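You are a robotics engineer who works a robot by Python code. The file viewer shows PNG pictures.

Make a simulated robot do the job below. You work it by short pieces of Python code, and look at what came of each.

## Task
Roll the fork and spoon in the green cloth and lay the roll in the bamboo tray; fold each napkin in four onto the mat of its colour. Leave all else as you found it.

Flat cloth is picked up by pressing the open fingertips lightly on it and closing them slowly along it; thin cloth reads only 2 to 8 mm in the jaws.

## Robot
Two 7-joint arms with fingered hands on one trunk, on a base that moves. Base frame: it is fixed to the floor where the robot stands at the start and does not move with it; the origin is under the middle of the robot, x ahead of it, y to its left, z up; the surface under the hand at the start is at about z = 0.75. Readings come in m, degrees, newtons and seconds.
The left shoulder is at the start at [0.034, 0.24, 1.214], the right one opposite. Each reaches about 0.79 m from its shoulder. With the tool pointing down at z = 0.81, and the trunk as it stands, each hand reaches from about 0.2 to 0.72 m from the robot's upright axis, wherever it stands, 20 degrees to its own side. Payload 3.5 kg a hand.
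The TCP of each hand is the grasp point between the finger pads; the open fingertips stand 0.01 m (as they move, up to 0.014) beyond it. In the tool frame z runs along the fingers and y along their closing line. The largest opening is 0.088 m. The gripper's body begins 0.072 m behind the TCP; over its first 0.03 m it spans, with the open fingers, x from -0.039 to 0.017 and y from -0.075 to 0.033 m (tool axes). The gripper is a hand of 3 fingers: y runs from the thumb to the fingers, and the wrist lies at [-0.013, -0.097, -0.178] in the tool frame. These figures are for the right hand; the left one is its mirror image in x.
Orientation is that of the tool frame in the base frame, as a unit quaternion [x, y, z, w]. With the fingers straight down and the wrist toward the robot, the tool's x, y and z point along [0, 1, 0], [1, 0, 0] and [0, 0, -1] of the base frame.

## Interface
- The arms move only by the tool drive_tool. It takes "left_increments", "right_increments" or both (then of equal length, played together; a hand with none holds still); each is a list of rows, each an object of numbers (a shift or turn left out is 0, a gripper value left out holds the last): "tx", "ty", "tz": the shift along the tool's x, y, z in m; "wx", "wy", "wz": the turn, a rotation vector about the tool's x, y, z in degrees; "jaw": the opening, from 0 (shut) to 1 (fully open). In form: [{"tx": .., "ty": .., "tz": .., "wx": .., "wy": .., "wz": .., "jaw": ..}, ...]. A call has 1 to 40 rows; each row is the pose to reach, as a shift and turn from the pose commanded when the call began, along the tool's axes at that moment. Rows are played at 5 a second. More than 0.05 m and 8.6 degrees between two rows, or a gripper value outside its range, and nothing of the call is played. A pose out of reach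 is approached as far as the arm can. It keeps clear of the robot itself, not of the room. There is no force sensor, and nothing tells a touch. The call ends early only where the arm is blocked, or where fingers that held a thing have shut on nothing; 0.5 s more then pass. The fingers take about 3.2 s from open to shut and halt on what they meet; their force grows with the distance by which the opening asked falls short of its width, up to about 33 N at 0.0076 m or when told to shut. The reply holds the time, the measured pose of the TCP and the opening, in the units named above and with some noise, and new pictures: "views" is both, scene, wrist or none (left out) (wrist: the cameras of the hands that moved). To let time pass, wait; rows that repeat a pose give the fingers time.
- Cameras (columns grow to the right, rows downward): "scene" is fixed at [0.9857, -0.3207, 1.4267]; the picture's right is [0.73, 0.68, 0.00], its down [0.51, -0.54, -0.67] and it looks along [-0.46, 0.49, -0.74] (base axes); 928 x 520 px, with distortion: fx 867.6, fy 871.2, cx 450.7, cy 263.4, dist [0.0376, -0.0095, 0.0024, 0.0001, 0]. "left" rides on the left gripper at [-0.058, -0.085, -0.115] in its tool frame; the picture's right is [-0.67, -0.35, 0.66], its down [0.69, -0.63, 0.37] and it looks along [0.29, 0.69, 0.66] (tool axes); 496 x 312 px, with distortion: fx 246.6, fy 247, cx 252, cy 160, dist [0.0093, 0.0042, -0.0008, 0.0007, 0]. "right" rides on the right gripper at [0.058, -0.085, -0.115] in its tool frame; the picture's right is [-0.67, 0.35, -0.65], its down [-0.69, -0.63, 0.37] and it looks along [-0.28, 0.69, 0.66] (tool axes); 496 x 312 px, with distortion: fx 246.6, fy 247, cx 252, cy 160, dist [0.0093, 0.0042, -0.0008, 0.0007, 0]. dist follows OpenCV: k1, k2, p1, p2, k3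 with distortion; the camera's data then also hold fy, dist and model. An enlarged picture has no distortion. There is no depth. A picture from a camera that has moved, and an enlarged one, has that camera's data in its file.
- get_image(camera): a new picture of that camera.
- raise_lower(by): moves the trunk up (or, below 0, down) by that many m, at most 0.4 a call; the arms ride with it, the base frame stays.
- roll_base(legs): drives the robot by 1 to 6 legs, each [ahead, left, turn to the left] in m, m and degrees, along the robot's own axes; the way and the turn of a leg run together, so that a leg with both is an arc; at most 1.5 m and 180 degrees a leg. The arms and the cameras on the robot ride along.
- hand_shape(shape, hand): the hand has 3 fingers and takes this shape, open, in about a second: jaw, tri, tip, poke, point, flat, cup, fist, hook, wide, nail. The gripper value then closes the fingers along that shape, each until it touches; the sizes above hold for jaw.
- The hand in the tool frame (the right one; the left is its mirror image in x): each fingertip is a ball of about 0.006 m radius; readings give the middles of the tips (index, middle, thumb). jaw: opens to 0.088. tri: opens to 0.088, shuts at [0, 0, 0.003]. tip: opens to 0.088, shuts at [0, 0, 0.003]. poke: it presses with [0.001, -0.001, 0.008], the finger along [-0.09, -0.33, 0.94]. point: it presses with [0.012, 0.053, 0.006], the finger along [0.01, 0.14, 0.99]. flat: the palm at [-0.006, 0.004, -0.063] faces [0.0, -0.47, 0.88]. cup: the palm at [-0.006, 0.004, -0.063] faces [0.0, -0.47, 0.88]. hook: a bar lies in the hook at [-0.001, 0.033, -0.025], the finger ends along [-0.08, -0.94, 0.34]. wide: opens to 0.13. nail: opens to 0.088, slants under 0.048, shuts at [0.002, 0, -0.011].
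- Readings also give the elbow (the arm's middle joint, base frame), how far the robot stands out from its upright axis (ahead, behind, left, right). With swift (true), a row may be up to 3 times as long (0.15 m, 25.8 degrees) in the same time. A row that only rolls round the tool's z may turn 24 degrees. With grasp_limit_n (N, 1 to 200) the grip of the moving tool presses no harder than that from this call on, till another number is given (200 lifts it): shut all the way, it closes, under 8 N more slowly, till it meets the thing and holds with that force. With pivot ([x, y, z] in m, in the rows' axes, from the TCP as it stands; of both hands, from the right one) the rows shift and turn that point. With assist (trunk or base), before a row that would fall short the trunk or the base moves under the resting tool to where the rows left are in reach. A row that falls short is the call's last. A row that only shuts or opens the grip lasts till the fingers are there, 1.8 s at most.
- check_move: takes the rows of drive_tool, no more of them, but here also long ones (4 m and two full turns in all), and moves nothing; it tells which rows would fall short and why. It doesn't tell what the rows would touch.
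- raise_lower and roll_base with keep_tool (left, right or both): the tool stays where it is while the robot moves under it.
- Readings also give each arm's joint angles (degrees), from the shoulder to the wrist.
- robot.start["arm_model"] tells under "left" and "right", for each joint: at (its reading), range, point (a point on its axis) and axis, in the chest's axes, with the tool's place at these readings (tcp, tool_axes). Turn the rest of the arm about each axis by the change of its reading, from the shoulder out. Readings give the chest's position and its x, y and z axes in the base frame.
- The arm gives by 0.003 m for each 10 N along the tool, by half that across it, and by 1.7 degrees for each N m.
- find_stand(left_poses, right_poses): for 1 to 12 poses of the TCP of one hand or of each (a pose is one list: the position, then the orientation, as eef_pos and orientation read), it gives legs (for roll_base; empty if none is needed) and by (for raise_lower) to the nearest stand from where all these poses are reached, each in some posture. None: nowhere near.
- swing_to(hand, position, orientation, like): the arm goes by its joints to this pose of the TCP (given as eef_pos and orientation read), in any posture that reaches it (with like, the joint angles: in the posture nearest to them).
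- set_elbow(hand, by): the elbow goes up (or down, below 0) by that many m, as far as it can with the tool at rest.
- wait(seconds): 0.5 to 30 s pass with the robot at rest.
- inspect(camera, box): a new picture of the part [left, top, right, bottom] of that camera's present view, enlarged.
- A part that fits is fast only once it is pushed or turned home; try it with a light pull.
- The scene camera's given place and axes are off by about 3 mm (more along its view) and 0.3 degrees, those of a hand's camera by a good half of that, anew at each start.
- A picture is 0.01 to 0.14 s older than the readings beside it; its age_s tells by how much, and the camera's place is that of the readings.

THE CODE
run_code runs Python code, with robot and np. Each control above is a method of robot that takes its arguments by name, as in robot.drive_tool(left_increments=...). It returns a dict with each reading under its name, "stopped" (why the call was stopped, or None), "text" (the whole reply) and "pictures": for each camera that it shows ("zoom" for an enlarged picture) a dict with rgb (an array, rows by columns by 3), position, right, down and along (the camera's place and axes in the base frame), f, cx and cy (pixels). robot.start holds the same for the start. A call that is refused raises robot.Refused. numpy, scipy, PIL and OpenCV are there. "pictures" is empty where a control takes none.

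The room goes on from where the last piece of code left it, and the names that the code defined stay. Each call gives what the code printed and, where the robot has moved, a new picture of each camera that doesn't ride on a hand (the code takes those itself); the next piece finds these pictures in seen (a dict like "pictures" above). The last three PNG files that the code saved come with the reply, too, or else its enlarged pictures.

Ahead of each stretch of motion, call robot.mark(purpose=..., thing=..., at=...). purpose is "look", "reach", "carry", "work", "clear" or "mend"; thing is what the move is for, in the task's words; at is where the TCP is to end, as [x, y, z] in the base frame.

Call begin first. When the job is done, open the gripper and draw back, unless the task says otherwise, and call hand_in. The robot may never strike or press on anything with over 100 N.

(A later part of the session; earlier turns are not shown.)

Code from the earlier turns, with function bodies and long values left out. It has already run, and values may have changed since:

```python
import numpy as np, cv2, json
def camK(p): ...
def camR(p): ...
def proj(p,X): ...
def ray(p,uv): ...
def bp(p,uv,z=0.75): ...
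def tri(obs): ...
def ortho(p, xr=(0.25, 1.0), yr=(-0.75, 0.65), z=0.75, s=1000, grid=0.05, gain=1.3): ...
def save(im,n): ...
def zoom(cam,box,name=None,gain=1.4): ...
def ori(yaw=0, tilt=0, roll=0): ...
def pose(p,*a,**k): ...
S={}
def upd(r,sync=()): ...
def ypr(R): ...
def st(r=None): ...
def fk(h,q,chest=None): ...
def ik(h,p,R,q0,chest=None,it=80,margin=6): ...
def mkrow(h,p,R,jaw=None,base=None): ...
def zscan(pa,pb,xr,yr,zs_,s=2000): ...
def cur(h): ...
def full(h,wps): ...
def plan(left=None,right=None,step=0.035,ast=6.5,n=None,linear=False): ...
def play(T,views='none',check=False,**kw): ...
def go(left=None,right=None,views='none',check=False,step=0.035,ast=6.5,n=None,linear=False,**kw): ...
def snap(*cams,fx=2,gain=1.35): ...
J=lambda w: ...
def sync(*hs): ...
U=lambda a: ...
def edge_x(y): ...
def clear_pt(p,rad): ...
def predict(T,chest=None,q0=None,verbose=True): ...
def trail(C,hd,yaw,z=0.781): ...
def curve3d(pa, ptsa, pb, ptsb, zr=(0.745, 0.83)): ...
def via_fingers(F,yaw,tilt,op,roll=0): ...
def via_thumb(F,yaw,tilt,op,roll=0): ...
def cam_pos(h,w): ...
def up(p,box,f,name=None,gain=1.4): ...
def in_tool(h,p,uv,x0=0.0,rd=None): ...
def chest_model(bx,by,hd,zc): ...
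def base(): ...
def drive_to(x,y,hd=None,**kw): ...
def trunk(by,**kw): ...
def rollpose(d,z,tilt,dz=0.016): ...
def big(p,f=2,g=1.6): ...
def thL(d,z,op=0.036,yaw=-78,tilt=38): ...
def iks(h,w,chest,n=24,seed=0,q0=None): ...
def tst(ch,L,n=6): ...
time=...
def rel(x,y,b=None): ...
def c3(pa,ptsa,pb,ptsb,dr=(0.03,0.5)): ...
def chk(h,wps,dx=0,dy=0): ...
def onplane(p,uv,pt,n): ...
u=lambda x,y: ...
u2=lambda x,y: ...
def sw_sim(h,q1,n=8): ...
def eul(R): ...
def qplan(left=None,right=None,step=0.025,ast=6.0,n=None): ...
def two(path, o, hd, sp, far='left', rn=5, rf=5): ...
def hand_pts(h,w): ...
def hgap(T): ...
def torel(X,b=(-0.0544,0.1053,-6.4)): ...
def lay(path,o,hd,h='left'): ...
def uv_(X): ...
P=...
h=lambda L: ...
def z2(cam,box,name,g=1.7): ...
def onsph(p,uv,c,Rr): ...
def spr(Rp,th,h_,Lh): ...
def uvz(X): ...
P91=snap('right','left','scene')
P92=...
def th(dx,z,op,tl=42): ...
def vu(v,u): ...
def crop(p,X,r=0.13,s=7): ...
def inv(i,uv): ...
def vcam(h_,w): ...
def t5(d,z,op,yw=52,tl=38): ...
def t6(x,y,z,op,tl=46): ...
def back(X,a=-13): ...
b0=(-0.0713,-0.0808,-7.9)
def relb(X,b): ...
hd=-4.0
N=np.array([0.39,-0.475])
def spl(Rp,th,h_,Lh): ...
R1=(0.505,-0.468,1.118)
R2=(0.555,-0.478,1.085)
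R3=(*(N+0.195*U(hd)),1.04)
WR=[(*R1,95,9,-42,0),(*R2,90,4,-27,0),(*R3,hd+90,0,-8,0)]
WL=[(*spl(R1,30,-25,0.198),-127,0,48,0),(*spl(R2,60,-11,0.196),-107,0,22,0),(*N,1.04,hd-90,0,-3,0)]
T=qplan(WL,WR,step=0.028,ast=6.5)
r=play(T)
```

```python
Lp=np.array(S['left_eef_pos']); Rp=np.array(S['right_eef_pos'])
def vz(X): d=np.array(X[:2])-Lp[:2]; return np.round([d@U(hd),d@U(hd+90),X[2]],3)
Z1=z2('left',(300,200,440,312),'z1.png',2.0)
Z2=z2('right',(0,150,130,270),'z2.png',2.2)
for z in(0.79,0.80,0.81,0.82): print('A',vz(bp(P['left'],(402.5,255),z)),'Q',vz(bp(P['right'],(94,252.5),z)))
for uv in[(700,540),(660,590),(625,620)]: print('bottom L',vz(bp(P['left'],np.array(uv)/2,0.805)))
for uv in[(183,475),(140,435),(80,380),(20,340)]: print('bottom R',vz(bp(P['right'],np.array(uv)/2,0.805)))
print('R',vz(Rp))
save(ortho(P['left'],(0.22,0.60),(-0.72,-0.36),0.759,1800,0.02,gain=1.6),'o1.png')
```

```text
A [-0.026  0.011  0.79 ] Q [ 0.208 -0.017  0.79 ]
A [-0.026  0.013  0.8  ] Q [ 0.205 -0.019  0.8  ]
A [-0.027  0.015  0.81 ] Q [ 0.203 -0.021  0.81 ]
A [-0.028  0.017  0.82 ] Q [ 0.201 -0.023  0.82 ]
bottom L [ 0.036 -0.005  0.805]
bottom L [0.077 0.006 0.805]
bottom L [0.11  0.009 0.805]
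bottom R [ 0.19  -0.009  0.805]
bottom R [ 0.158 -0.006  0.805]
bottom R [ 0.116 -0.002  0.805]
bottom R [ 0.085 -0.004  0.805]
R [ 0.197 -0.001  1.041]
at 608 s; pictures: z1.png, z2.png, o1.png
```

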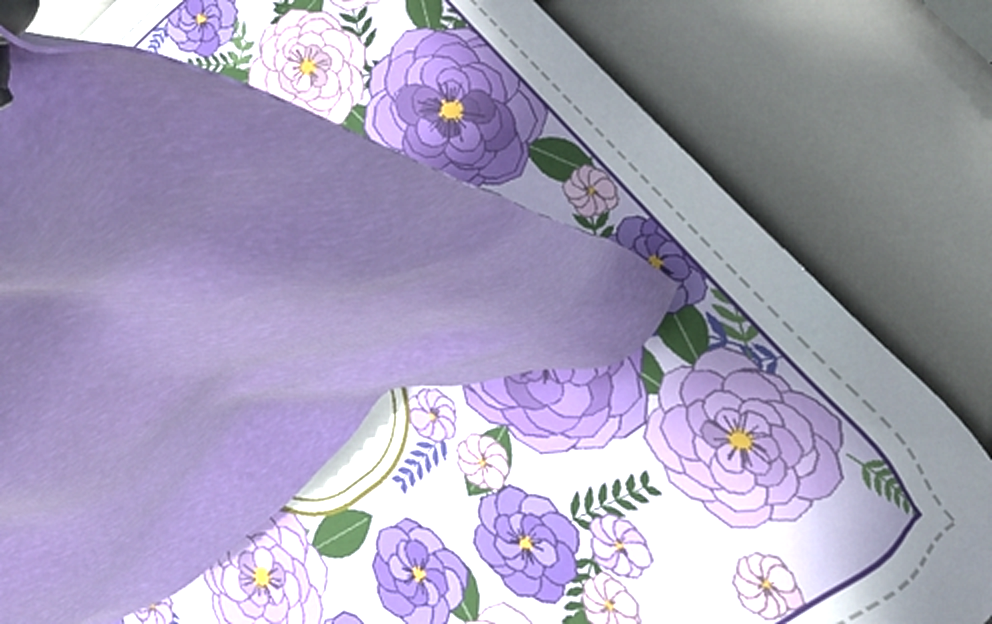

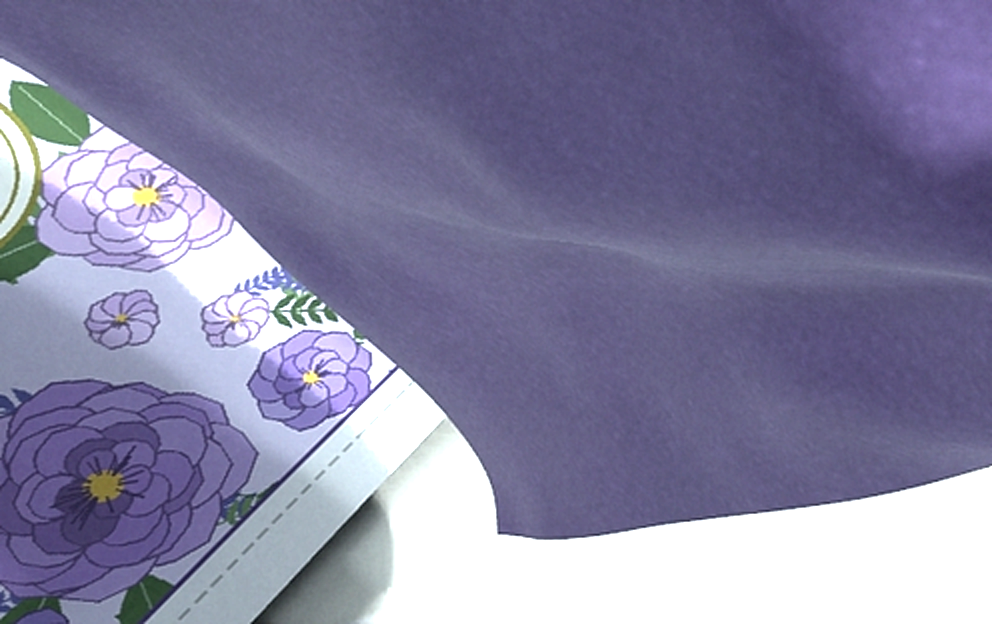

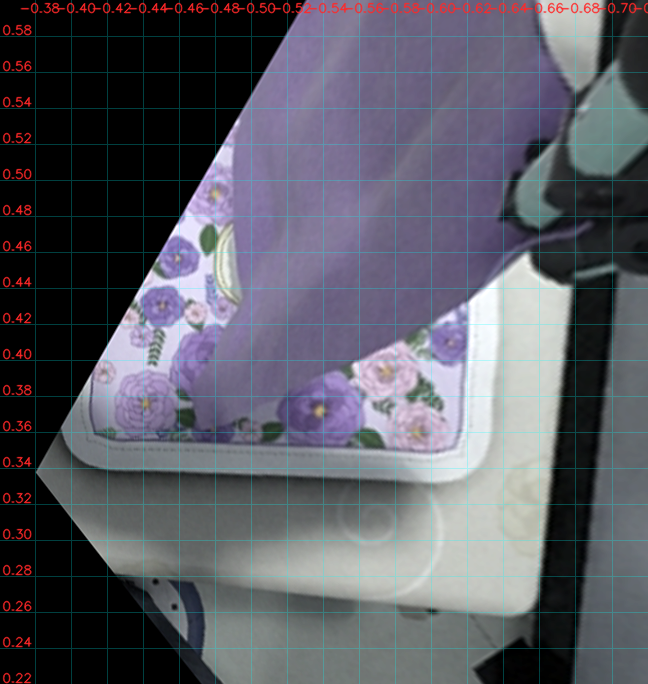

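```python
hd=-3.0; O=np.array([0.262,-0.505])
path=[(-0.10,1.015,0),(-0.078,0.997,0),(-0.042,0.98,-3),(0.002,0.962,-6),(0.044,0.926,-8),(0.074,0.882,-4),(0.04,0.865,6),(0.006,0.84,16),(-0.025,0.805,24),(-0.045,0.779,28)]
WL,WR=two(path,O,hd,0.197,'right',-3,8)
for bx,by,bh in[(-0.105,-0.42,-15),(-0.11,-0.42,-12)]:
    ch=chest_model(bx,by,bh,1.134); print([relb(w,(bx,by,bh)).tolist() for w in(WL[0],WL[5],WR[0],WR[5])])
    predict({'left':np.array(WL),'right':np.array(WR)},ch)
print(hgap({'left':np.array(WL),'right':np.array(WR)}))
```

```text
[[0.397, -0.085], [0.361, 0.085], [0.59, -0.044], [0.554, 0.126]]
left min clear 0.138 row 9 elb [ 0.269 -0.264  0.951] ikerr 0.0002 elbow angle 93..131 qend [  60.   16.  -59.   93.   90. -110.   35.] elb end [ 0.269 -0.264  0.951]
right min clear 0.086 row 9 elb [ 0.178 -0.714  0.998] ikerr 0.0002 elbow angle 19..66 qend [ 69.  10. -33.  19. 137. -90. -85.] elb end [ 0.178 -0.714  0.998]
[[0.397, -0.105], [0.37, 0.067], [0.592, -0.074], [0.565, 0.098]]
left min clear 0.143 row 6 elb [ 0.239 -0.127  0.943] ikerr 0.0002 elbow angle 89..127 qend [  61.   12.  -60.   89.   90. -110.   31.] elb end [ 0.253 -0.264  0.954]
right min clear 0.086 row 9 elb [ 0.171 -0.734  0.98 ] ikerr 0.0001 elbow angle 31..70 qend [ 64.  16. -33.  31. 136. -88. -81.] elb end [ 0.171 -0.734  0.98 ]
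[0.086 0.086 0.085 0.085 0.084 0.085 0.087 0.09  0.093 0.094]
at 608 s; pictures: none, as the robot has not moved
```

```python
robot.mark(purpose='carry',thing='purple napkin',at=[0.255,-0.54,1.04])
r=drive_to(-0.099,-0.42,-11); st(r); time.sleep(2.5)
P114=snap('right','left')
```

```text
left [ 0.2536 -0.5401  1.0402] ytr [-97.6   0.1  -2.5] w 0.0 err mm [0. 0. 0.] elb [0.314, -0.208, 1.062] q [76.7, 27.9, -38.1, 114.8, 115.5, -105.5, 40.3]
right [ 0.4481 -0.5657  1.0407] ytr [82.7 -0.3 -8.1] w 0.0008 err mm [0. 0. 0.] elb [0.195, -0.813, 1.132] q [86.8, 41.0, -48.6, 77.8, 127.1, -91.5, -16.5]
t 609.9 base [-0.1019, -0.4161, -11.2] chest [-0.0791, -0.4227, 1.1343] trunk [-0.212, 0.243]
at 612 s; pictures: scene, right.png, left.png
```

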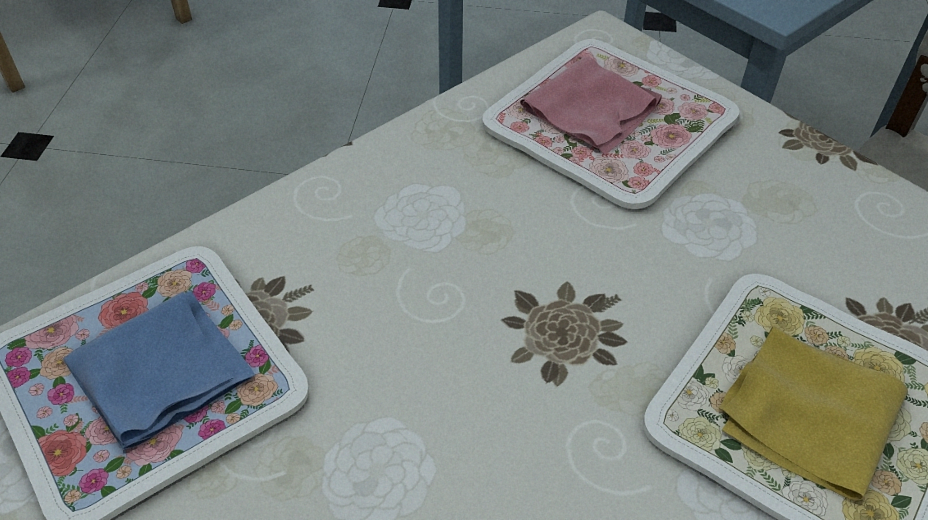

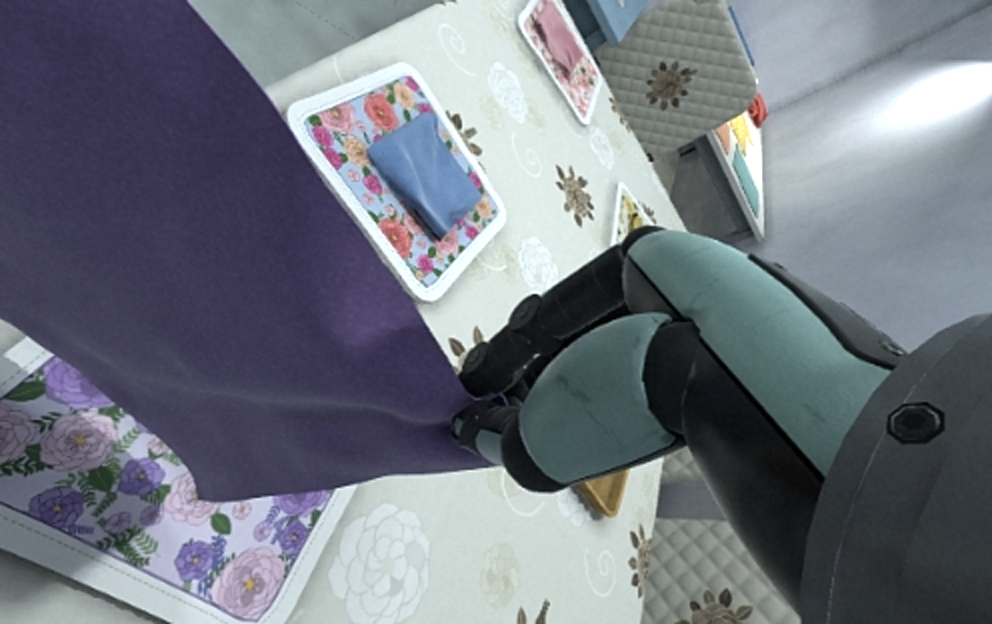

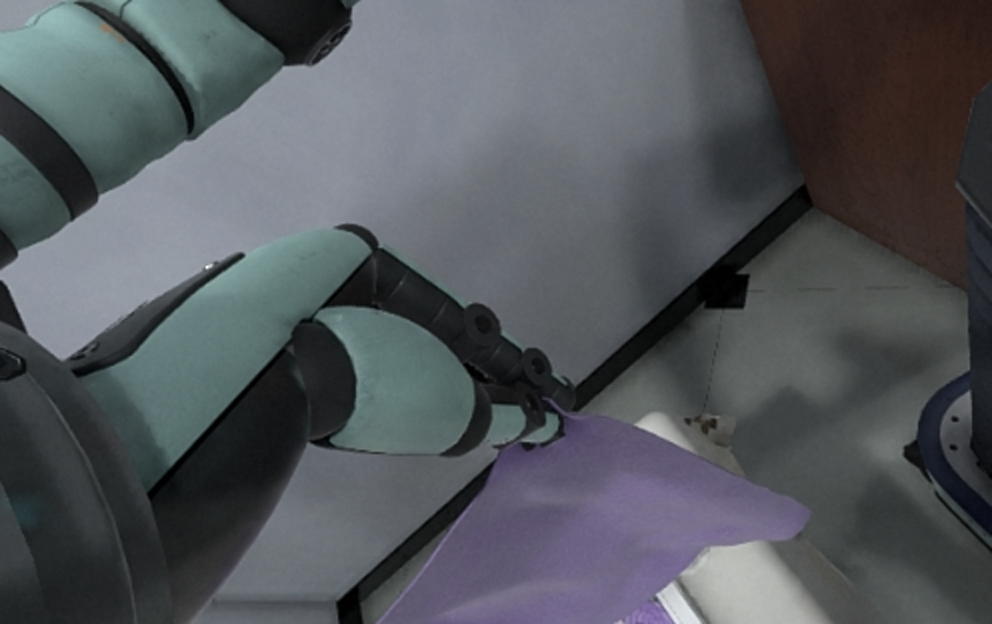

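```python
path=[(-0.085,1.028,0),(-0.098,1.012,0),(-0.076,0.995,0),(-0.04,0.978,-3),(0.004,0.96,-6),(0.045,0.924,-8),(0.074,0.880,-4)]
WL,WR=two(path,O,hd,0.197,'right',-3,8)
WR=[(w[0],w[1],w[2]+0.007,*w[3:]) for w in WR]
T=plan(WL,WR,step=0.018); r=play(T,check=True); predict(T); print(hgap(T).min())
WL2,WR2=two(path+[(0.04,0.865,6),(0.006,0.84,16),(-0.025,0.805,24),(-0.05,0.779,28),(-0.075,0.805,26)],O,hd,0.197,'right',-3,8)
r2=play(plan(WL2,WR2,step=0.025),check=True)
if 'every row is in reach' in r['text']:
    robot.mark(purpose='work',thing='purple napkin',at=[float(x) for x in WR[-1][:3]])
    r=play(T); st(r); time.sleep(1.0)
    P115=snap('right','left')
```

```text
every row is in reach | rows 20
left min clear 0.144 row 17 elb [ 0.22  -0.092  0.934] ikerr 0.0003 elbow angle 105..128 qend [ 37.  38. -31. 127.  98. -96.  15.] elb end [ 0.205 -0.079  0.927]
right min clear 0.245 row 19 elb [ 0.223 -0.706  1.059] ikerr 0.0003 elbow angle 61..75 qend [ 81.  17. -57.  61. 107. -78. -26.] elb end [ 0.223 -0.706  1.059]
0.086
every row is in reach | rows 26
left [ 0.2658 -0.4308  0.8805] ytr [-93.   4.  -3.] w 0.0 err mm [-0.1  0.3  0.5] elb [0.205, -0.078, 0.929] q [37.4, 38.2, -31.0, 127.2, 98.1, -95.7, 15.5]
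right [ 0.4629 -0.4411  0.8873] ytr [87.2 -4.1 -8. ] w 0.0008 err mm [0.3 0.3 0.3] elb [0.22, -0.706, 1.059] q [81.0, 17.0, -55.9, 61.8, 106.8, -78.4, -25.9]
t 617.6 base [-0.1018, -0.416, -11.2] chest [-0.0789, -0.4212, 1.1348] trunk [-0.212, 0.243]
at 618 s; pictures: scene, right.png, left.png
```

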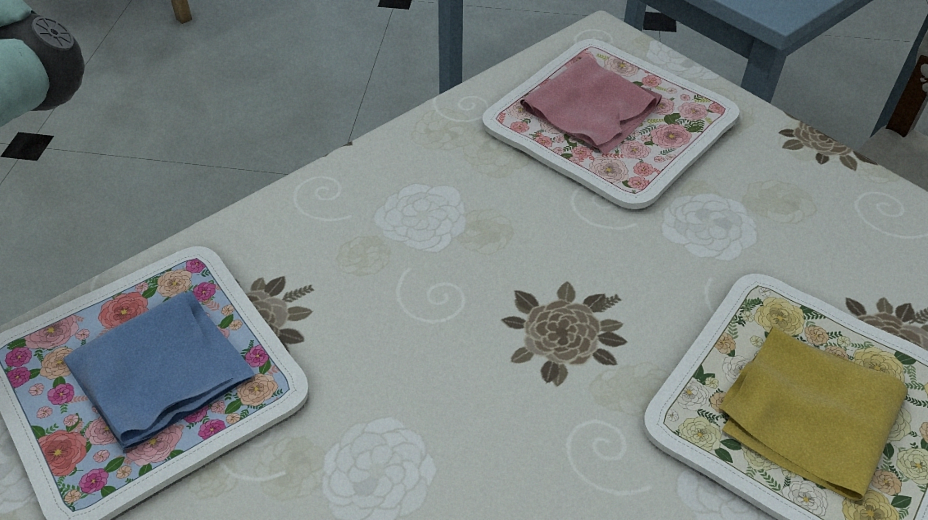

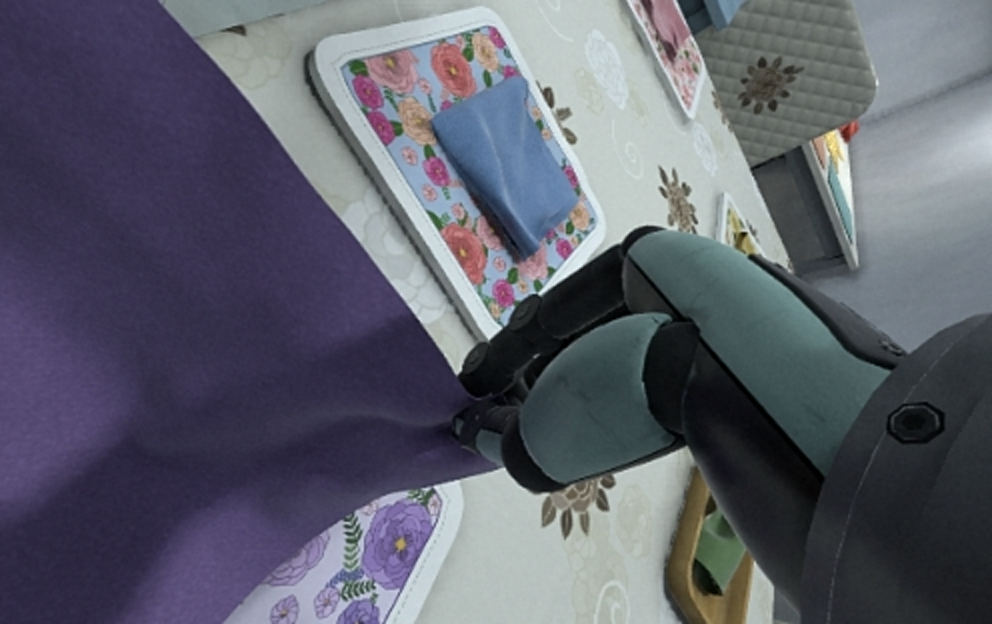

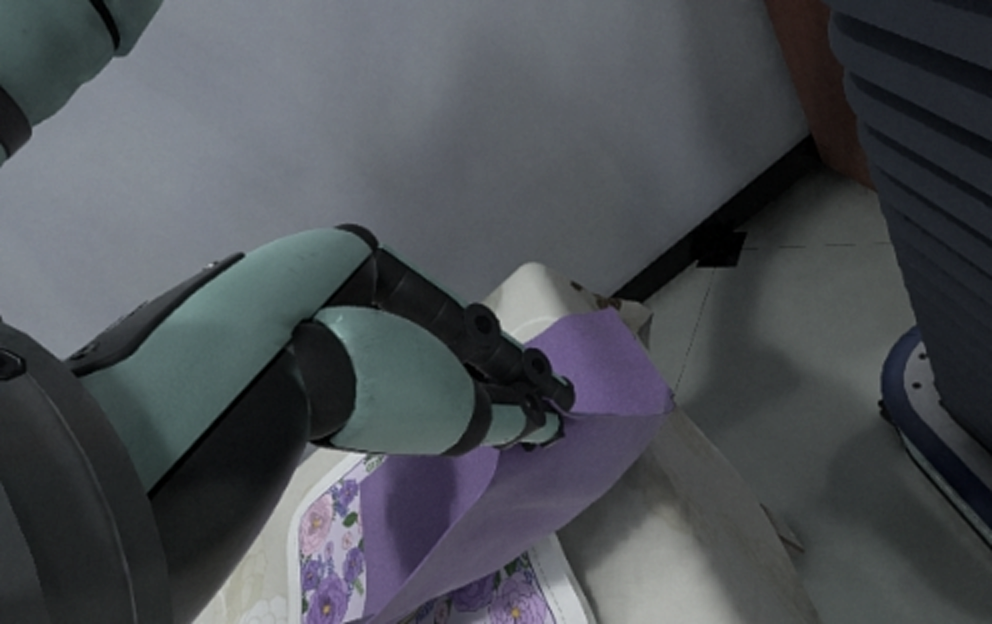

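```python
Z1=z2('left',(140,205,260,312),'z1.png',2.0)
Z2=z2('left',(235,125,360,230),'z2.png',2.0)
def uvz(X): return np.round([ (X[:2]-O)@U(hd),(X[:2]-O)@U(hd+90),X[2]],4)
save(ortho(P['left'],(0.18,0.60),(-0.68,-0.36),0.76,1800,0.02,gain=1.6),'o1.png')
```

```text
at 618 s; pictures: z1.png, z2.png, o1.png
```

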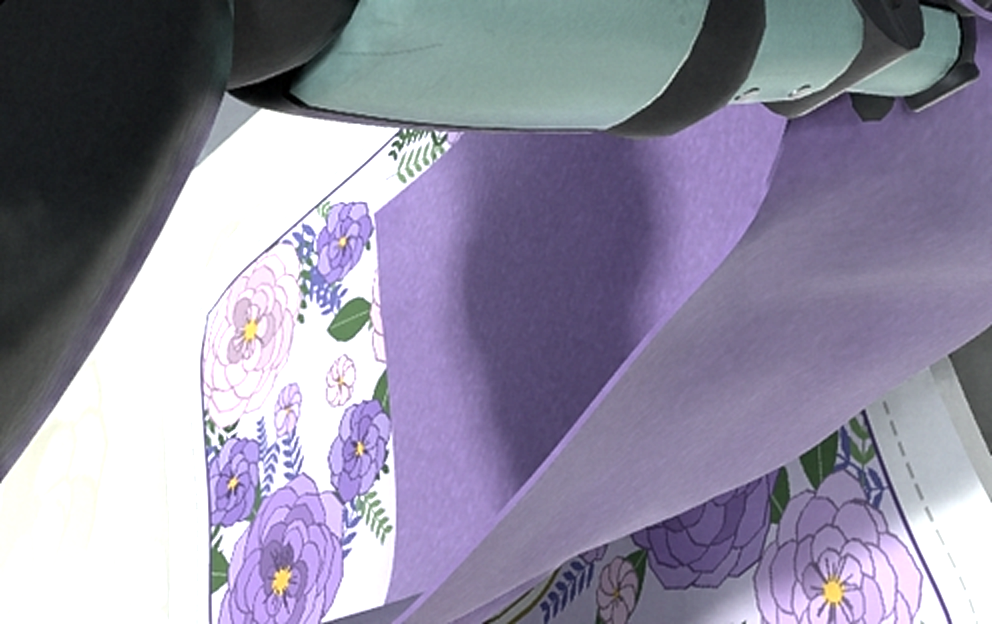

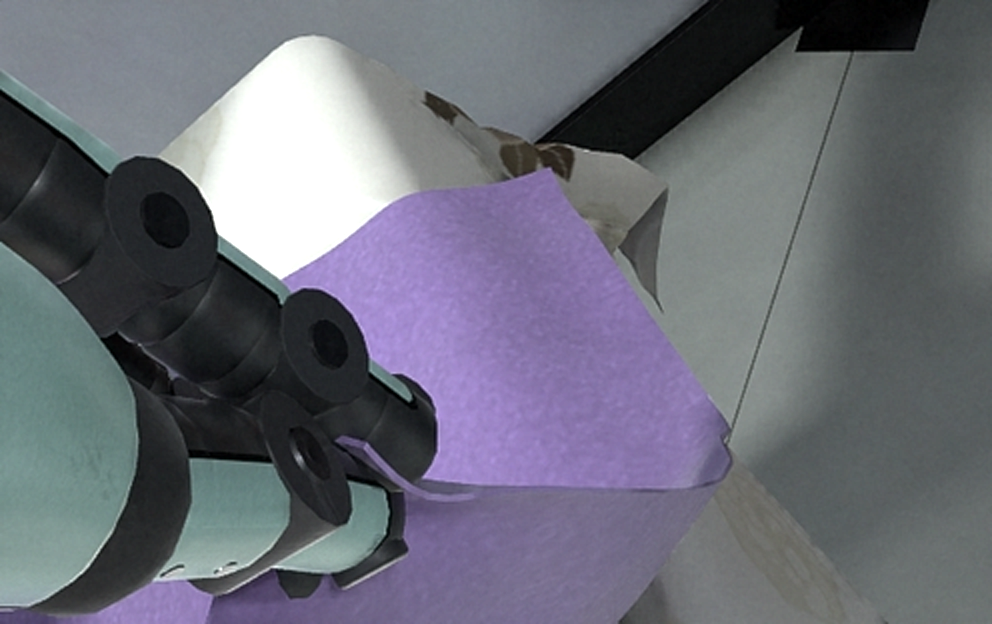

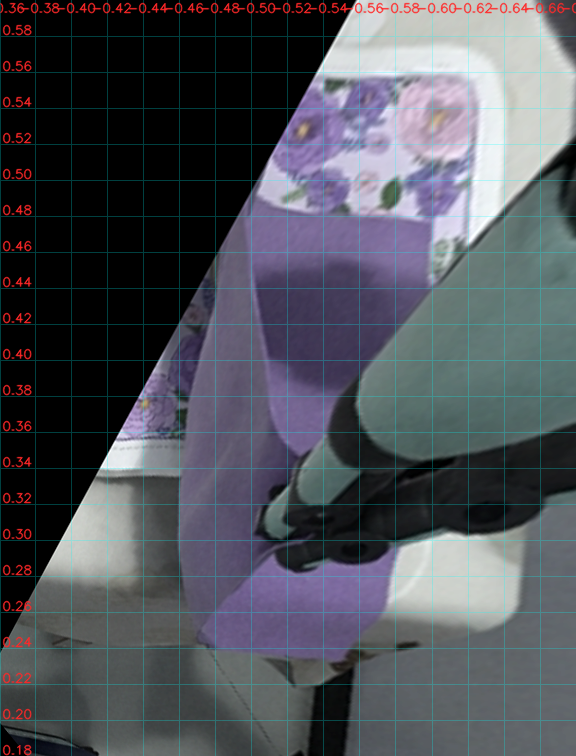

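```python
for n_,Z_,uv,z in[('Q',Z1,(376,212),0.761),('free',Z1,(462,135),0.761),('far side',Z1,(386,350),0.761),('far side',Z1,(396,500),0.761),('free near',Z2,(286,276),0.752),('free near',Z2,(400,198),0.752),('A',Z2,(549,169),0.74),('A',Z2,(549,169),0.73),('near side',Z2,(640,290),0.745),('near side',Z2,(725,425),0.75)]:
    print(n_,uvz(bp(Z_,np.array(uv)/2,z)))
print('L',uvz(np.array(S['left_eef_pos'])),'R',uvz(np.array(S['right_eef_pos'])))
R=ori(*cur('left')[3:6]); p=np.array(S['left_eef_pos'])
print('P tip tool',(1000*R.inv().apply(onplane(Z2,(169,220),p,R.apply([0,1,0]))-p)).round(1))
Z3=z2('right',(205,175,285,255),'z3.png',2.4)
```

```text
Q [ 0.2174 -0.082   0.761 ]
free [ 0.1809 -0.0815  0.761 ]
far side [ 0.2188 -0.0415  0.761 ]
far side [ 0.2203 -0.0039  0.761 ]
free near [ 0.0394 -0.0823  0.752 ]
free near [ 0.0049 -0.0758  0.752 ]
A [-0.0251 -0.0626  0.74  ]
A [-0.024  -0.0718  0.73  ]
near side [-0.0248 -0.0169  0.745 ]
near side [-0.0223  0.0218  0.75  ]
L [-0.0001  0.0743  0.8805] R [0.1973 0.0743 0.8873]
P tip tool [-6.2  0.   0.6]
at 618 s; pictures: z3.png
```

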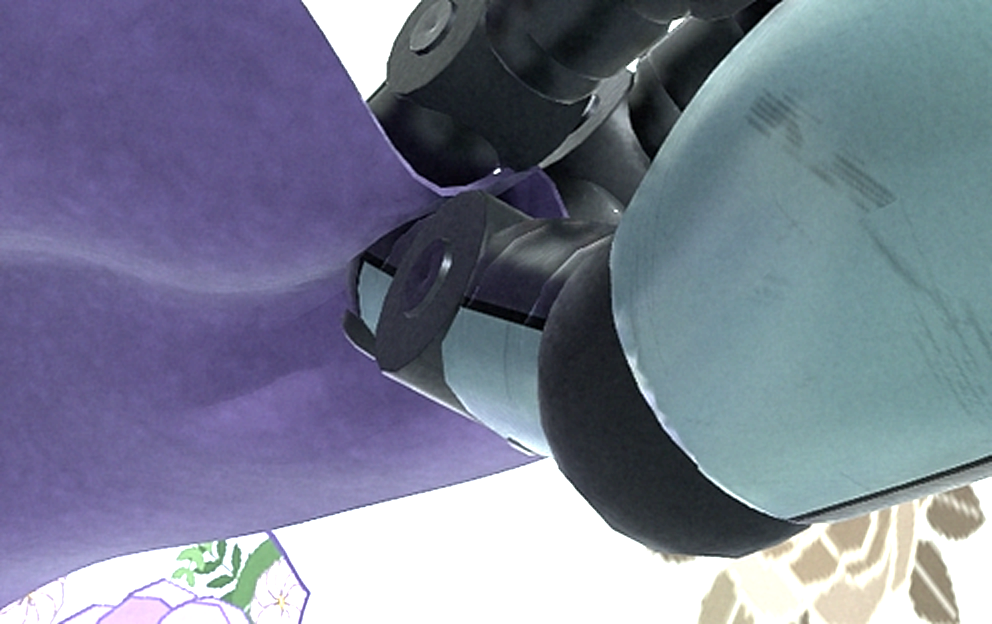

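```python
def rows(L_,dv):
    WL=[];WR=[]
    for w,d in zip(L_,dv):
        a,b=two([w],O+d*U(hd)-0.082*U(hd+90),hd,0.198,'right',-3,8); WL+=a; WR+=b
    return WL,WR
path=[(0.102,0.865,6),(0.065,0.84,16),(0.034,0.804,24),(0.016,0.779,28)]; dv=[-0.006,-0.012,-0.016,-0.017]
relz=[(0.011,0.781,28,J(.01)),(0.004,0.788,28,J(.034)),(-0.004,0.805,26,J(.044)),(-0.010,0.85,15,J(.05))]
WL,WR=rows(path,dv); WL2,WR2=rows(path+relz,dv+[-0.017]*4)
r=play(plan(WL2,WR2,step=0.02),check=True)
T=plan(WL,WR,step=0.016); predict(T); print(hgap(T).min())
if 'every row is in reach' in r['text']:
    robot.mark(purpose='work',thing='purple napkin',at=[float(x) for x in WR[-1][:3]])
    r=play(T); st(r); time.sleep(0.5)
    P116=snap('right','left')
```

```text
every row is in reach | rows 17
left min clear 0.137 row 2 elb [ 0.238 -0.128  0.937] ikerr 0.0000 elbow angle 86..126 qend [  62.    7.  -62.   86.   88. -109.   34.] elb end [ 0.25  -0.283  0.955]
right min clear 0.086 row 11 elb [ 0.148 -0.773  0.956] ikerr 0.0001 elbow angle 48..68 qend [ 55.  24. -33.  48. 135. -86. -76.] elb end [ 0.148 -0.773  0.956]
0.087
left [ 0.2414 -0.5697  0.7791] ytr [-92.9 -28.2  -3. ] w 0.0 err mm [-0.2  0.3  0.1] elb [0.249, -0.282, 0.956] q [62.4, 7.3, -62.0, 86.8, 89.0, -109.9, 35.0]
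right [ 0.4395 -0.5799  0.7794] ytr [86.9 27.8 -8.1] w 0.0006 err mm [0.2 0.5 0.4] elb [0.144, -0.774, 0.954] q [54.5, 23.8, -32.3, 49.4, 133.6, -85.5, -74.2]
t 621.3 base [-0.1018, -0.416, -11.2] chest [-0.0789, -0.4229, 1.1343] trunk [-0.212, 0.243]
at 621 s; pictures: scene, right.png, left.png
```

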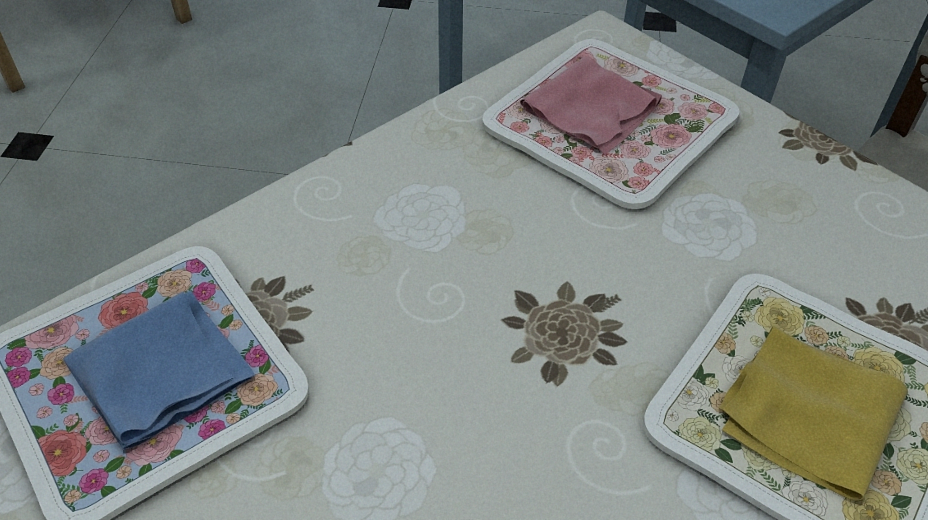

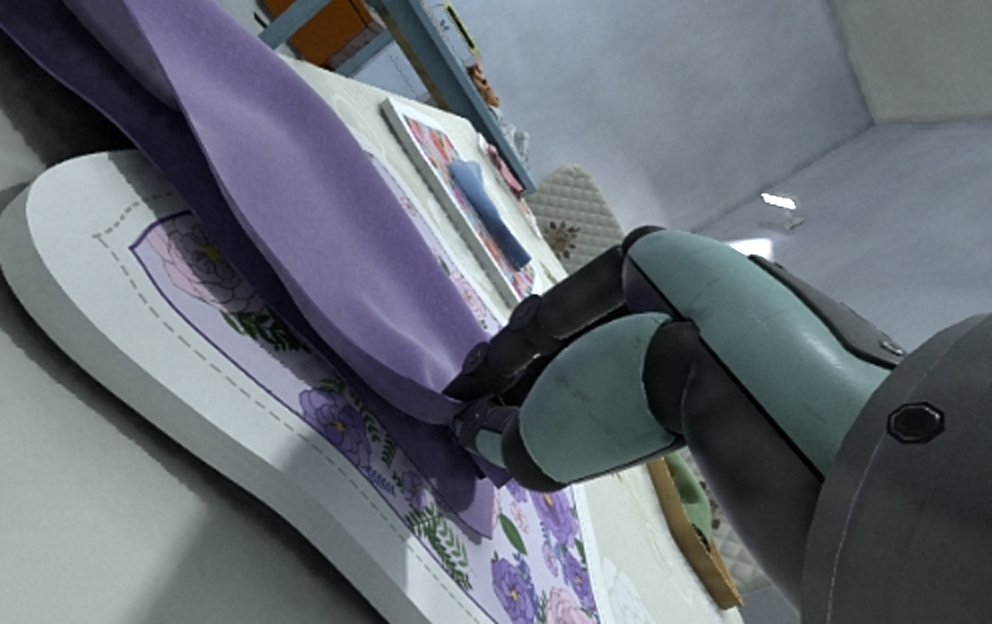

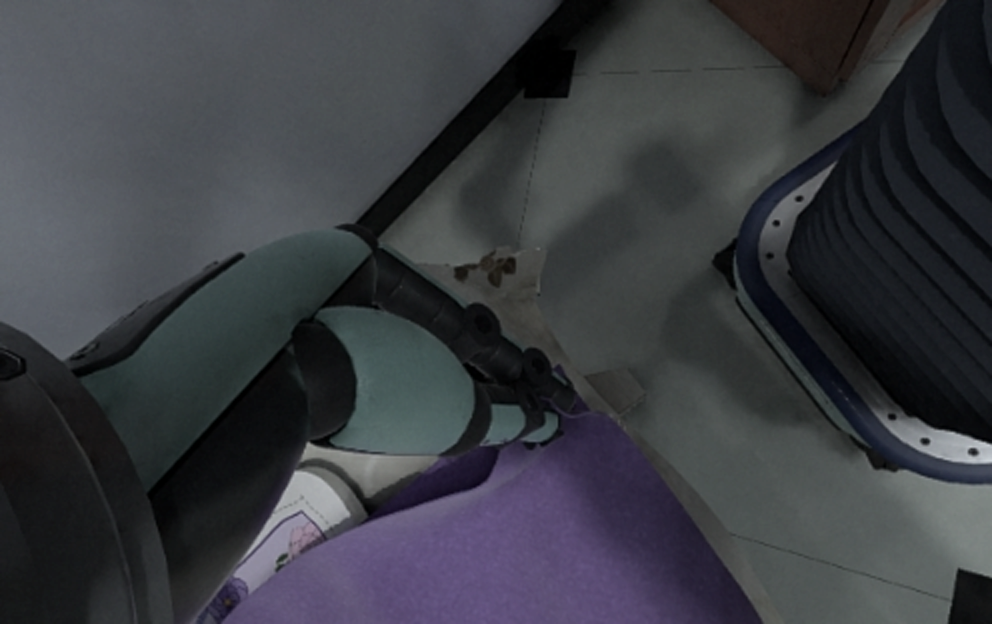

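```python
print('Q',uvz(bp(P['right'],(246,269),0.761)),'K5',[uvz(bp(P['right'],(250,243.5),z)) for z in(0.765,0.77,0.775)])
print('cabinet',bp(P['left'],(414,46.5),0.0).round(3),'base side',[relb(bp(P['left'],np.array(uv)/2,0.14),base()) for uv in[(855,128),(780,178),(735,250),(745,305),(870,460)]])
WL,WR=rows(relz,[-0.017]*4)
WL+=[(0.30,-0.53,0.90,-80,0,0,J(0.05)),(0.36,-0.42,0.94,-62,10,0,J(0.05))]
WR+=[(0.42,-0.615,0.885,62,22,-4,J(0.065)),(0.39,-0.62,0.905,32,30,0,J(0.08))]
T=plan(WL,WR,step=[0.006,0.006,0.01,0.02,0.035,0.04],n=[2,4,2,2,0,0]); r=play(T,check=True); predict(T); print(hgap(T))
```

```text
Q [ 0.2135 -0.0794  0.761 ] K5 [array([ 0.2117, -0.0609,  0.765 ]), array([ 0.2045, -0.0709,  0.77  ]), array([ 0.1973, -0.0808,  0.775 ])]
cabinet [-0.239 -0.711  0.   ] base side [array([-0.013, -0.217]), array([ 0.093, -0.22 ]), array([ 0.197, -0.171]), array([ 0.232, -0.098]), array([0.23, 0.15])]
every row is in reach | rows 21
left min clear 0.140 row 15 elb [ 0.259 -0.178  0.949] ikerr 0.0001 elbow angle 85..127 qend [ 41.  41. -23. 127.  82. -93.  39.] elb end [ 0.223 -0.074  0.948]
right min clear 0.087 row 0 elb [ 0.147 -0.774  0.954] ikerr 0.0003 elbow angle 48..118 qend [ 32.  46. -28. 118.  56. -48.  24.] elb end [ 0.022 -0.882  0.94 ]
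[0.095 0.095 0.095 0.095 0.095 0.095 0.095 0.094 0.092 0.089 0.091 0.093
 0.089 0.084 0.085 0.084 0.088 0.095 0.109 0.129 0.154]
at 621 s; pictures: scene
```

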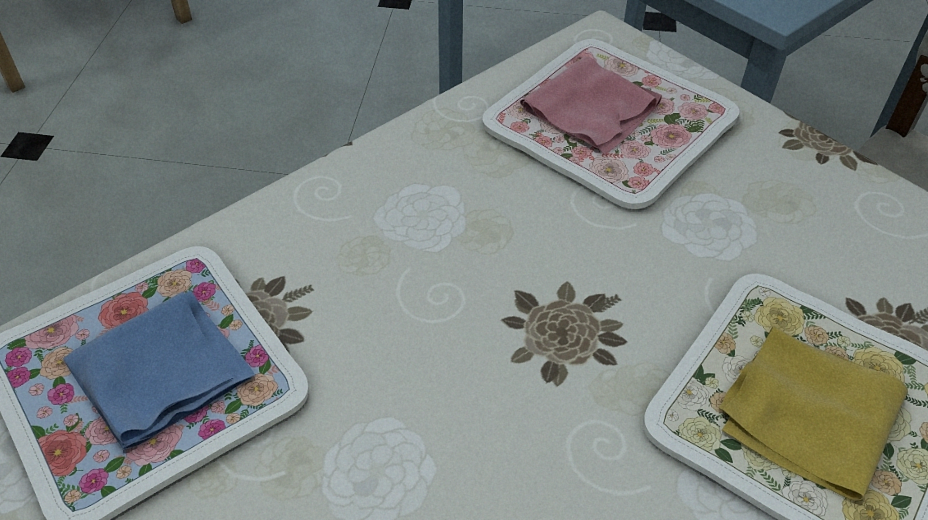

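```python
robot.mark(purpose='clear',thing='purple napkin',at=[0.39,-0.62,0.905])
r=play(T); st(r); time.sleep(0.5)
P117=snap('right','left')
```

```text
left [ 0.3596 -0.4195  0.9404] ytr [-61.9  10.    0.1] w 0.0502 err mm [-0.4  0.5  0.4] elb [0.227, -0.062, 0.964] q [42.9, 44.0, -26.0, 127.4, 81.5, -89.7, 40.0]
right [ 0.3894 -0.6189  0.9052] ytr [32.3 29.8 -0. ] w 0.0796 err mm [-0.6  1.1  0.2] elb [0.02, -0.881, 0.943] q [32.5, 46.3, -28.1, 118.0, 56.8, -48.2, 23.6]
t 626.6 base [-0.1018, -0.416, -11.2] chest [-0.0798, -0.422, 1.1347] trunk [-0.212, 0.243]
at 627 s; pictures: scene, right.png, left.png
```

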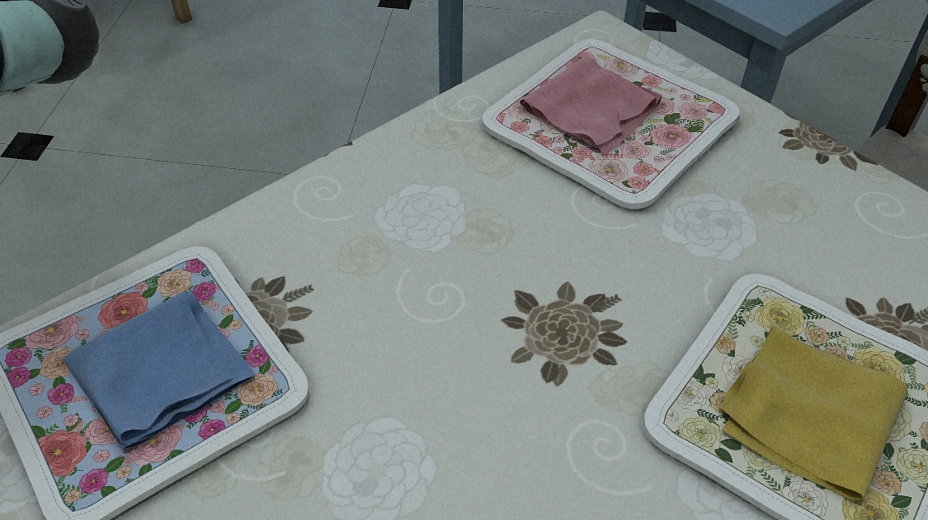

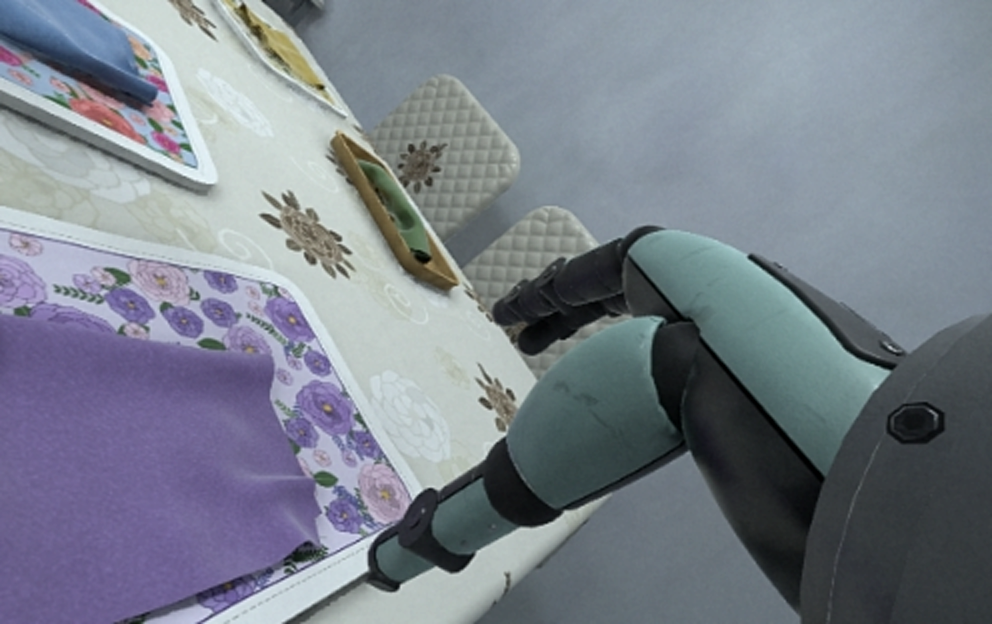

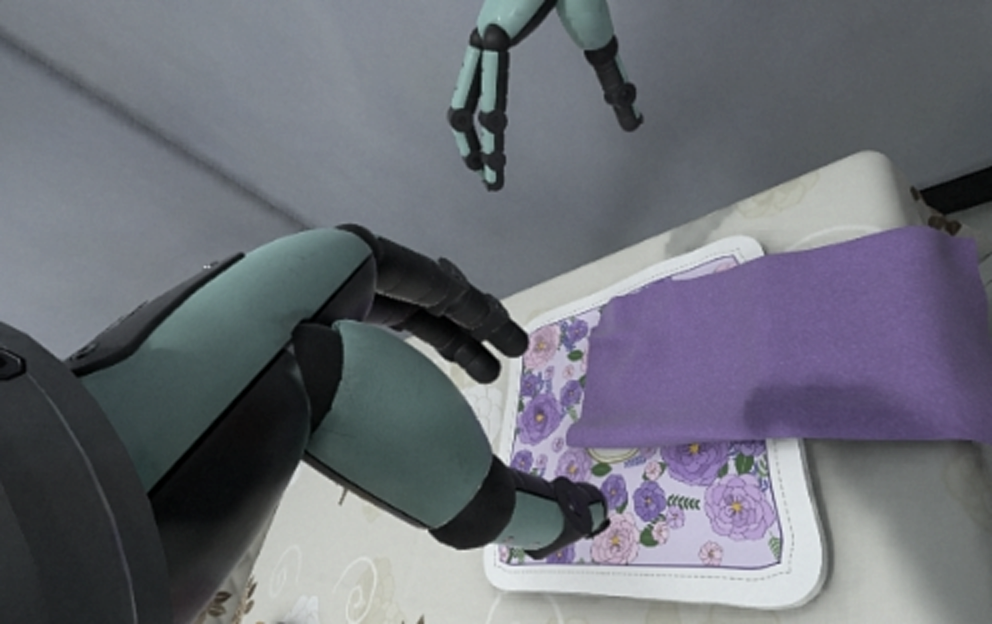

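```python
Z1=z2('left',(380,95,496,235),'z1.png',1.8)
save(ortho(P['left'],(0.18,0.60),(-0.68,-0.36),0.76,1800,0.02,gain=1.5),'o1.png')
h2=-3.0; E=np.array([0.235,-0.522])
for b_ in[(-0.15,-0.27,-3),(-0.15,-0.30,-3),(-0.14,-0.27,2)]:
    ch=chest_model(*b_,1.134); print(b_,relb(E,b_))
    q0={'right':np.array([-3.8,11.9,-28.6,111.5,-48.1,-39.4,74.4])}
    for w in[th(-0.036,0.775,0.08),th(-0.034,0.736,0.08),th(0.0115,0.7215,0.08),(0.45,-0.535,0.786,h2,-28,0,0),(0.47,-0.535,0.87,h2,-10,0,0)]:
        q,e=ik('right',w[:3],ori(*w[3:6]),q0['right'],ch); print('   ',round(e,4),q.round(0),fk('right',q,ch)[2][3].round(3))
```

```text
(-0.15, -0.27, -3) [ 0.398 -0.232]
    0.0001 [-18.  28. -20. 131. -36. -37.  72.] [-0.223 -0.639  0.882]
    0.0001 [-18.  25. -20. 123. -48. -30.  79.] [-0.224 -0.623  0.875]
    0.0 [-10.  24. -20. 115. -45. -30.  78.] [-0.18  -0.623  0.858]
    0.0 [  58.   19.   -5.   53.   57. -111.   45.] [ 0.162 -0.569  0.965]
    0.0001 [  53.   20.   -2.   77.   54. -113.   50.] [ 0.144 -0.585  0.948]
(-0.15, -0.3, -3) [ 0.396 -0.202]
    0.0 [-17.  24. -25. 131. -39. -40.  71.] [-0.218 -0.649  0.87 ]
    0.0001 [-17.  22. -24. 123. -50. -33.  78.] [-0.221 -0.636  0.866]
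    0.0 [ -9.  21. -23. 115. -47. -33.  78.] [-0.176 -0.635  0.851]
    0.0 [  59.   14.   -3.   54.   53. -113.   48.] [ 0.163 -0.578  0.961]
    0.0001 [  54.   15.   -1.   78.   50. -115.   51.] [ 0.147 -0.588  0.943]
(-0.14, -0.27, 2) [ 0.366 -0.265]
    0.0 [-27.  27. -17. 134. -44. -35.  78.] [-0.222 -0.639  0.9  ]
    0.0 [-26.  24. -17. 126. -57. -29.  86.] [-0.222 -0.622  0.892]
    0.0001 [-17.  24. -16. 118. -51. -29.  84.] [-0.178 -0.624  0.871]
    0.0002 [  49.   24.   -2.   66.   63. -119.   52.] [ 0.166 -0.581  0.939]
    0.0003 [  46.   25.    1.   87.   59. -119.   55.] [ 0.154 -0.594  0.931]
at 627 s; pictures: z1.png, o1.png
```

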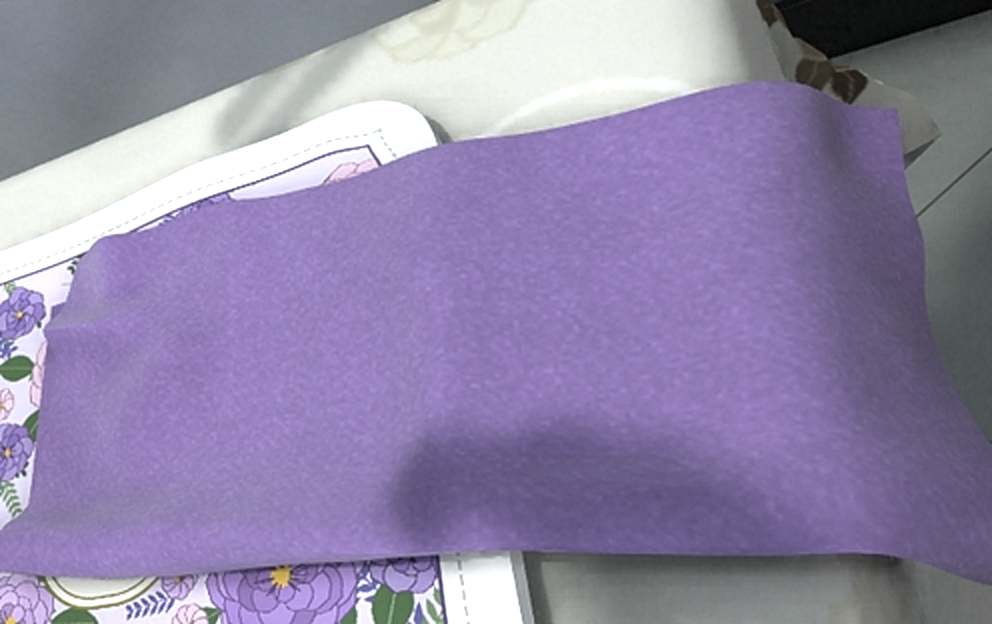

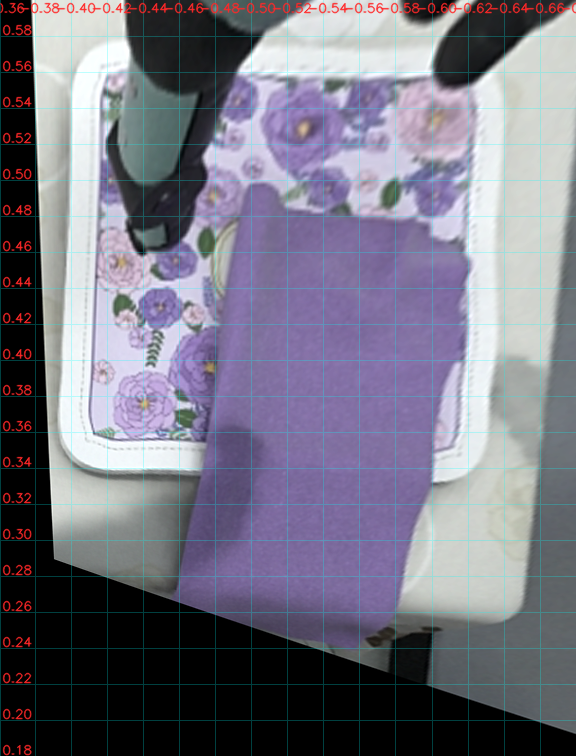

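```python
h2=-9.0; E=np.array([0.243,-0.515])
for b_ in[(-0.15,-0.22,-9),(-0.14,-0.22,-6),(-0.15,-0.18,-12),(-0.14,-0.25,-6)]:
    ch=chest_model(*b_,1.134); print(b_,relb(E,b_))
    q0=np.array([-3.8,11.9,-28.6,111.5,-48.1,-39.4,74.4])
    for w in[th(-0.03,0.775,0.08),th(-0.028,0.725,0.08),th(0.0115,0.715,0.08),(0.455,-0.55,0.786,h2,-28,0,0),(0.475,-0.553,0.87,h2,-10,0,0)]:
        q,e=ik('right',w[:3],ori(*w[3:6]),q0,ch); print('   ',round(e,4),q.round(0),fk('right',q,ch)[2][3].round(3))
```

```text
(-0.15, -0.22, -9) [ 0.434 -0.23 ]
    0.0 [-10.  28. -20. 126. -29. -39.  69.] [-0.218 -0.587  0.866]
    0.0 [-10.  24. -20. 116. -44. -31.  78.] [-0.219 -0.568  0.859]
    0.0 [ -3.  23. -20. 109. -43. -30.  77.] [-0.181 -0.57   0.849]
    0.0001 [ 71.  18.  -9.  28.  53. -95.  34.] [ 0.167 -0.532  1.025]
    0.0 [  60.   21.   -5.   64.   52. -103.   44.] [ 0.134 -0.561  0.979]
(-0.14, -0.22, -6) [ 0.412 -0.253]
    0.0001 [-16.  28. -17. 129. -33. -38.  72.] [-0.217 -0.588  0.876]
    0.0001 [-16.  24. -18. 119. -49. -30.  81.] [-0.218 -0.568  0.868]
    0.0 [ -8.  24. -17. 112. -46. -29.  80.] [-0.18  -0.571  0.856]
    0.0002 [  61.   22.   -6.   46.   57. -106.   42.] [ 0.164 -0.548  0.984]
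    0.0 [  55.   24.   -3.   72.   55. -109.   48.] [ 0.14  -0.569  0.962]
(-0.15, -0.18, -12) [ 0.454 -0.246]
    0.0002 [ -7.  33. -18. 123. -24. -36.  69.] [-0.222 -0.572  0.876]
    0.0001 [ -7.  28. -18. 113. -40. -26.  76.] [-0.223 -0.549  0.864]
    0.0001 [ -0.  27. -18. 106. -39. -25.  75.] [-0.184 -0.55   0.855]
    0.0097 [ 82.  17. -16.   8.  55. -79.  20.] [ 0.173 -0.488  1.077]
    0.0002 [ 65.  24.  -9.  55.  54. -96.  38.] [ 0.128 -0.541  1.003]
(-0.14, -0.25, -6) [ 0.409 -0.224]
    0.0 [-15.  24. -21. 129. -35. -41.  71.] [-0.214 -0.597  0.866]
    0.0 [-15.  21. -21. 119. -51. -33.  81.] [-0.215 -0.581  0.861]
    0.0 [ -8.  20. -20. 113. -48. -32.  80.] [-0.178 -0.584  0.849]
    0.0001 [  61.   18.   -4.   48.   54. -108.   45.] [ 0.164 -0.561  0.976]
    0.0002 [  55.   19.   -1.   74.   51. -111.   50.] [ 0.144 -0.574  0.954]
at 627 s; pictures: none, as the robot has not moved
```

```python
robot.mark(purpose='reach',thing='purple napkin',at=[0.245,-0.515,0.76])
r=drive_to(-0.138,-0.225,-6); st(r)
P118=snap('right','left')
q=proj(P['left'],np.array([0.245,-0.515,0.74])); print(q)
```

```text
left [ 0.3205 -0.1876  0.9406] ytr [-56.7  10.1  -0. ] w 0.0502 err mm [0. 0. 0.] elb [0.157, 0.155, 0.964] q [42.8, 44.0, -25.9, 127.4, 81.5, -89.7, 40.0]
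right [ 0.3683 -0.3834  0.9057] ytr [37.5 29.8 -0.1] w 0.0796 err mm [0. 0. 0.] elb [0.024, -0.679, 0.943] q [32.5, 46.3, -28.0, 118.1, 56.8, -48.3, 23.6]
t 628.6 base [-0.1381, -0.2299, -6.0] chest [-0.1169, -0.2298, 1.1347] trunk [-0.212, 0.242]
[424.5241  44.1376]
at 629 s; pictures: scene, right.png, left.png
```

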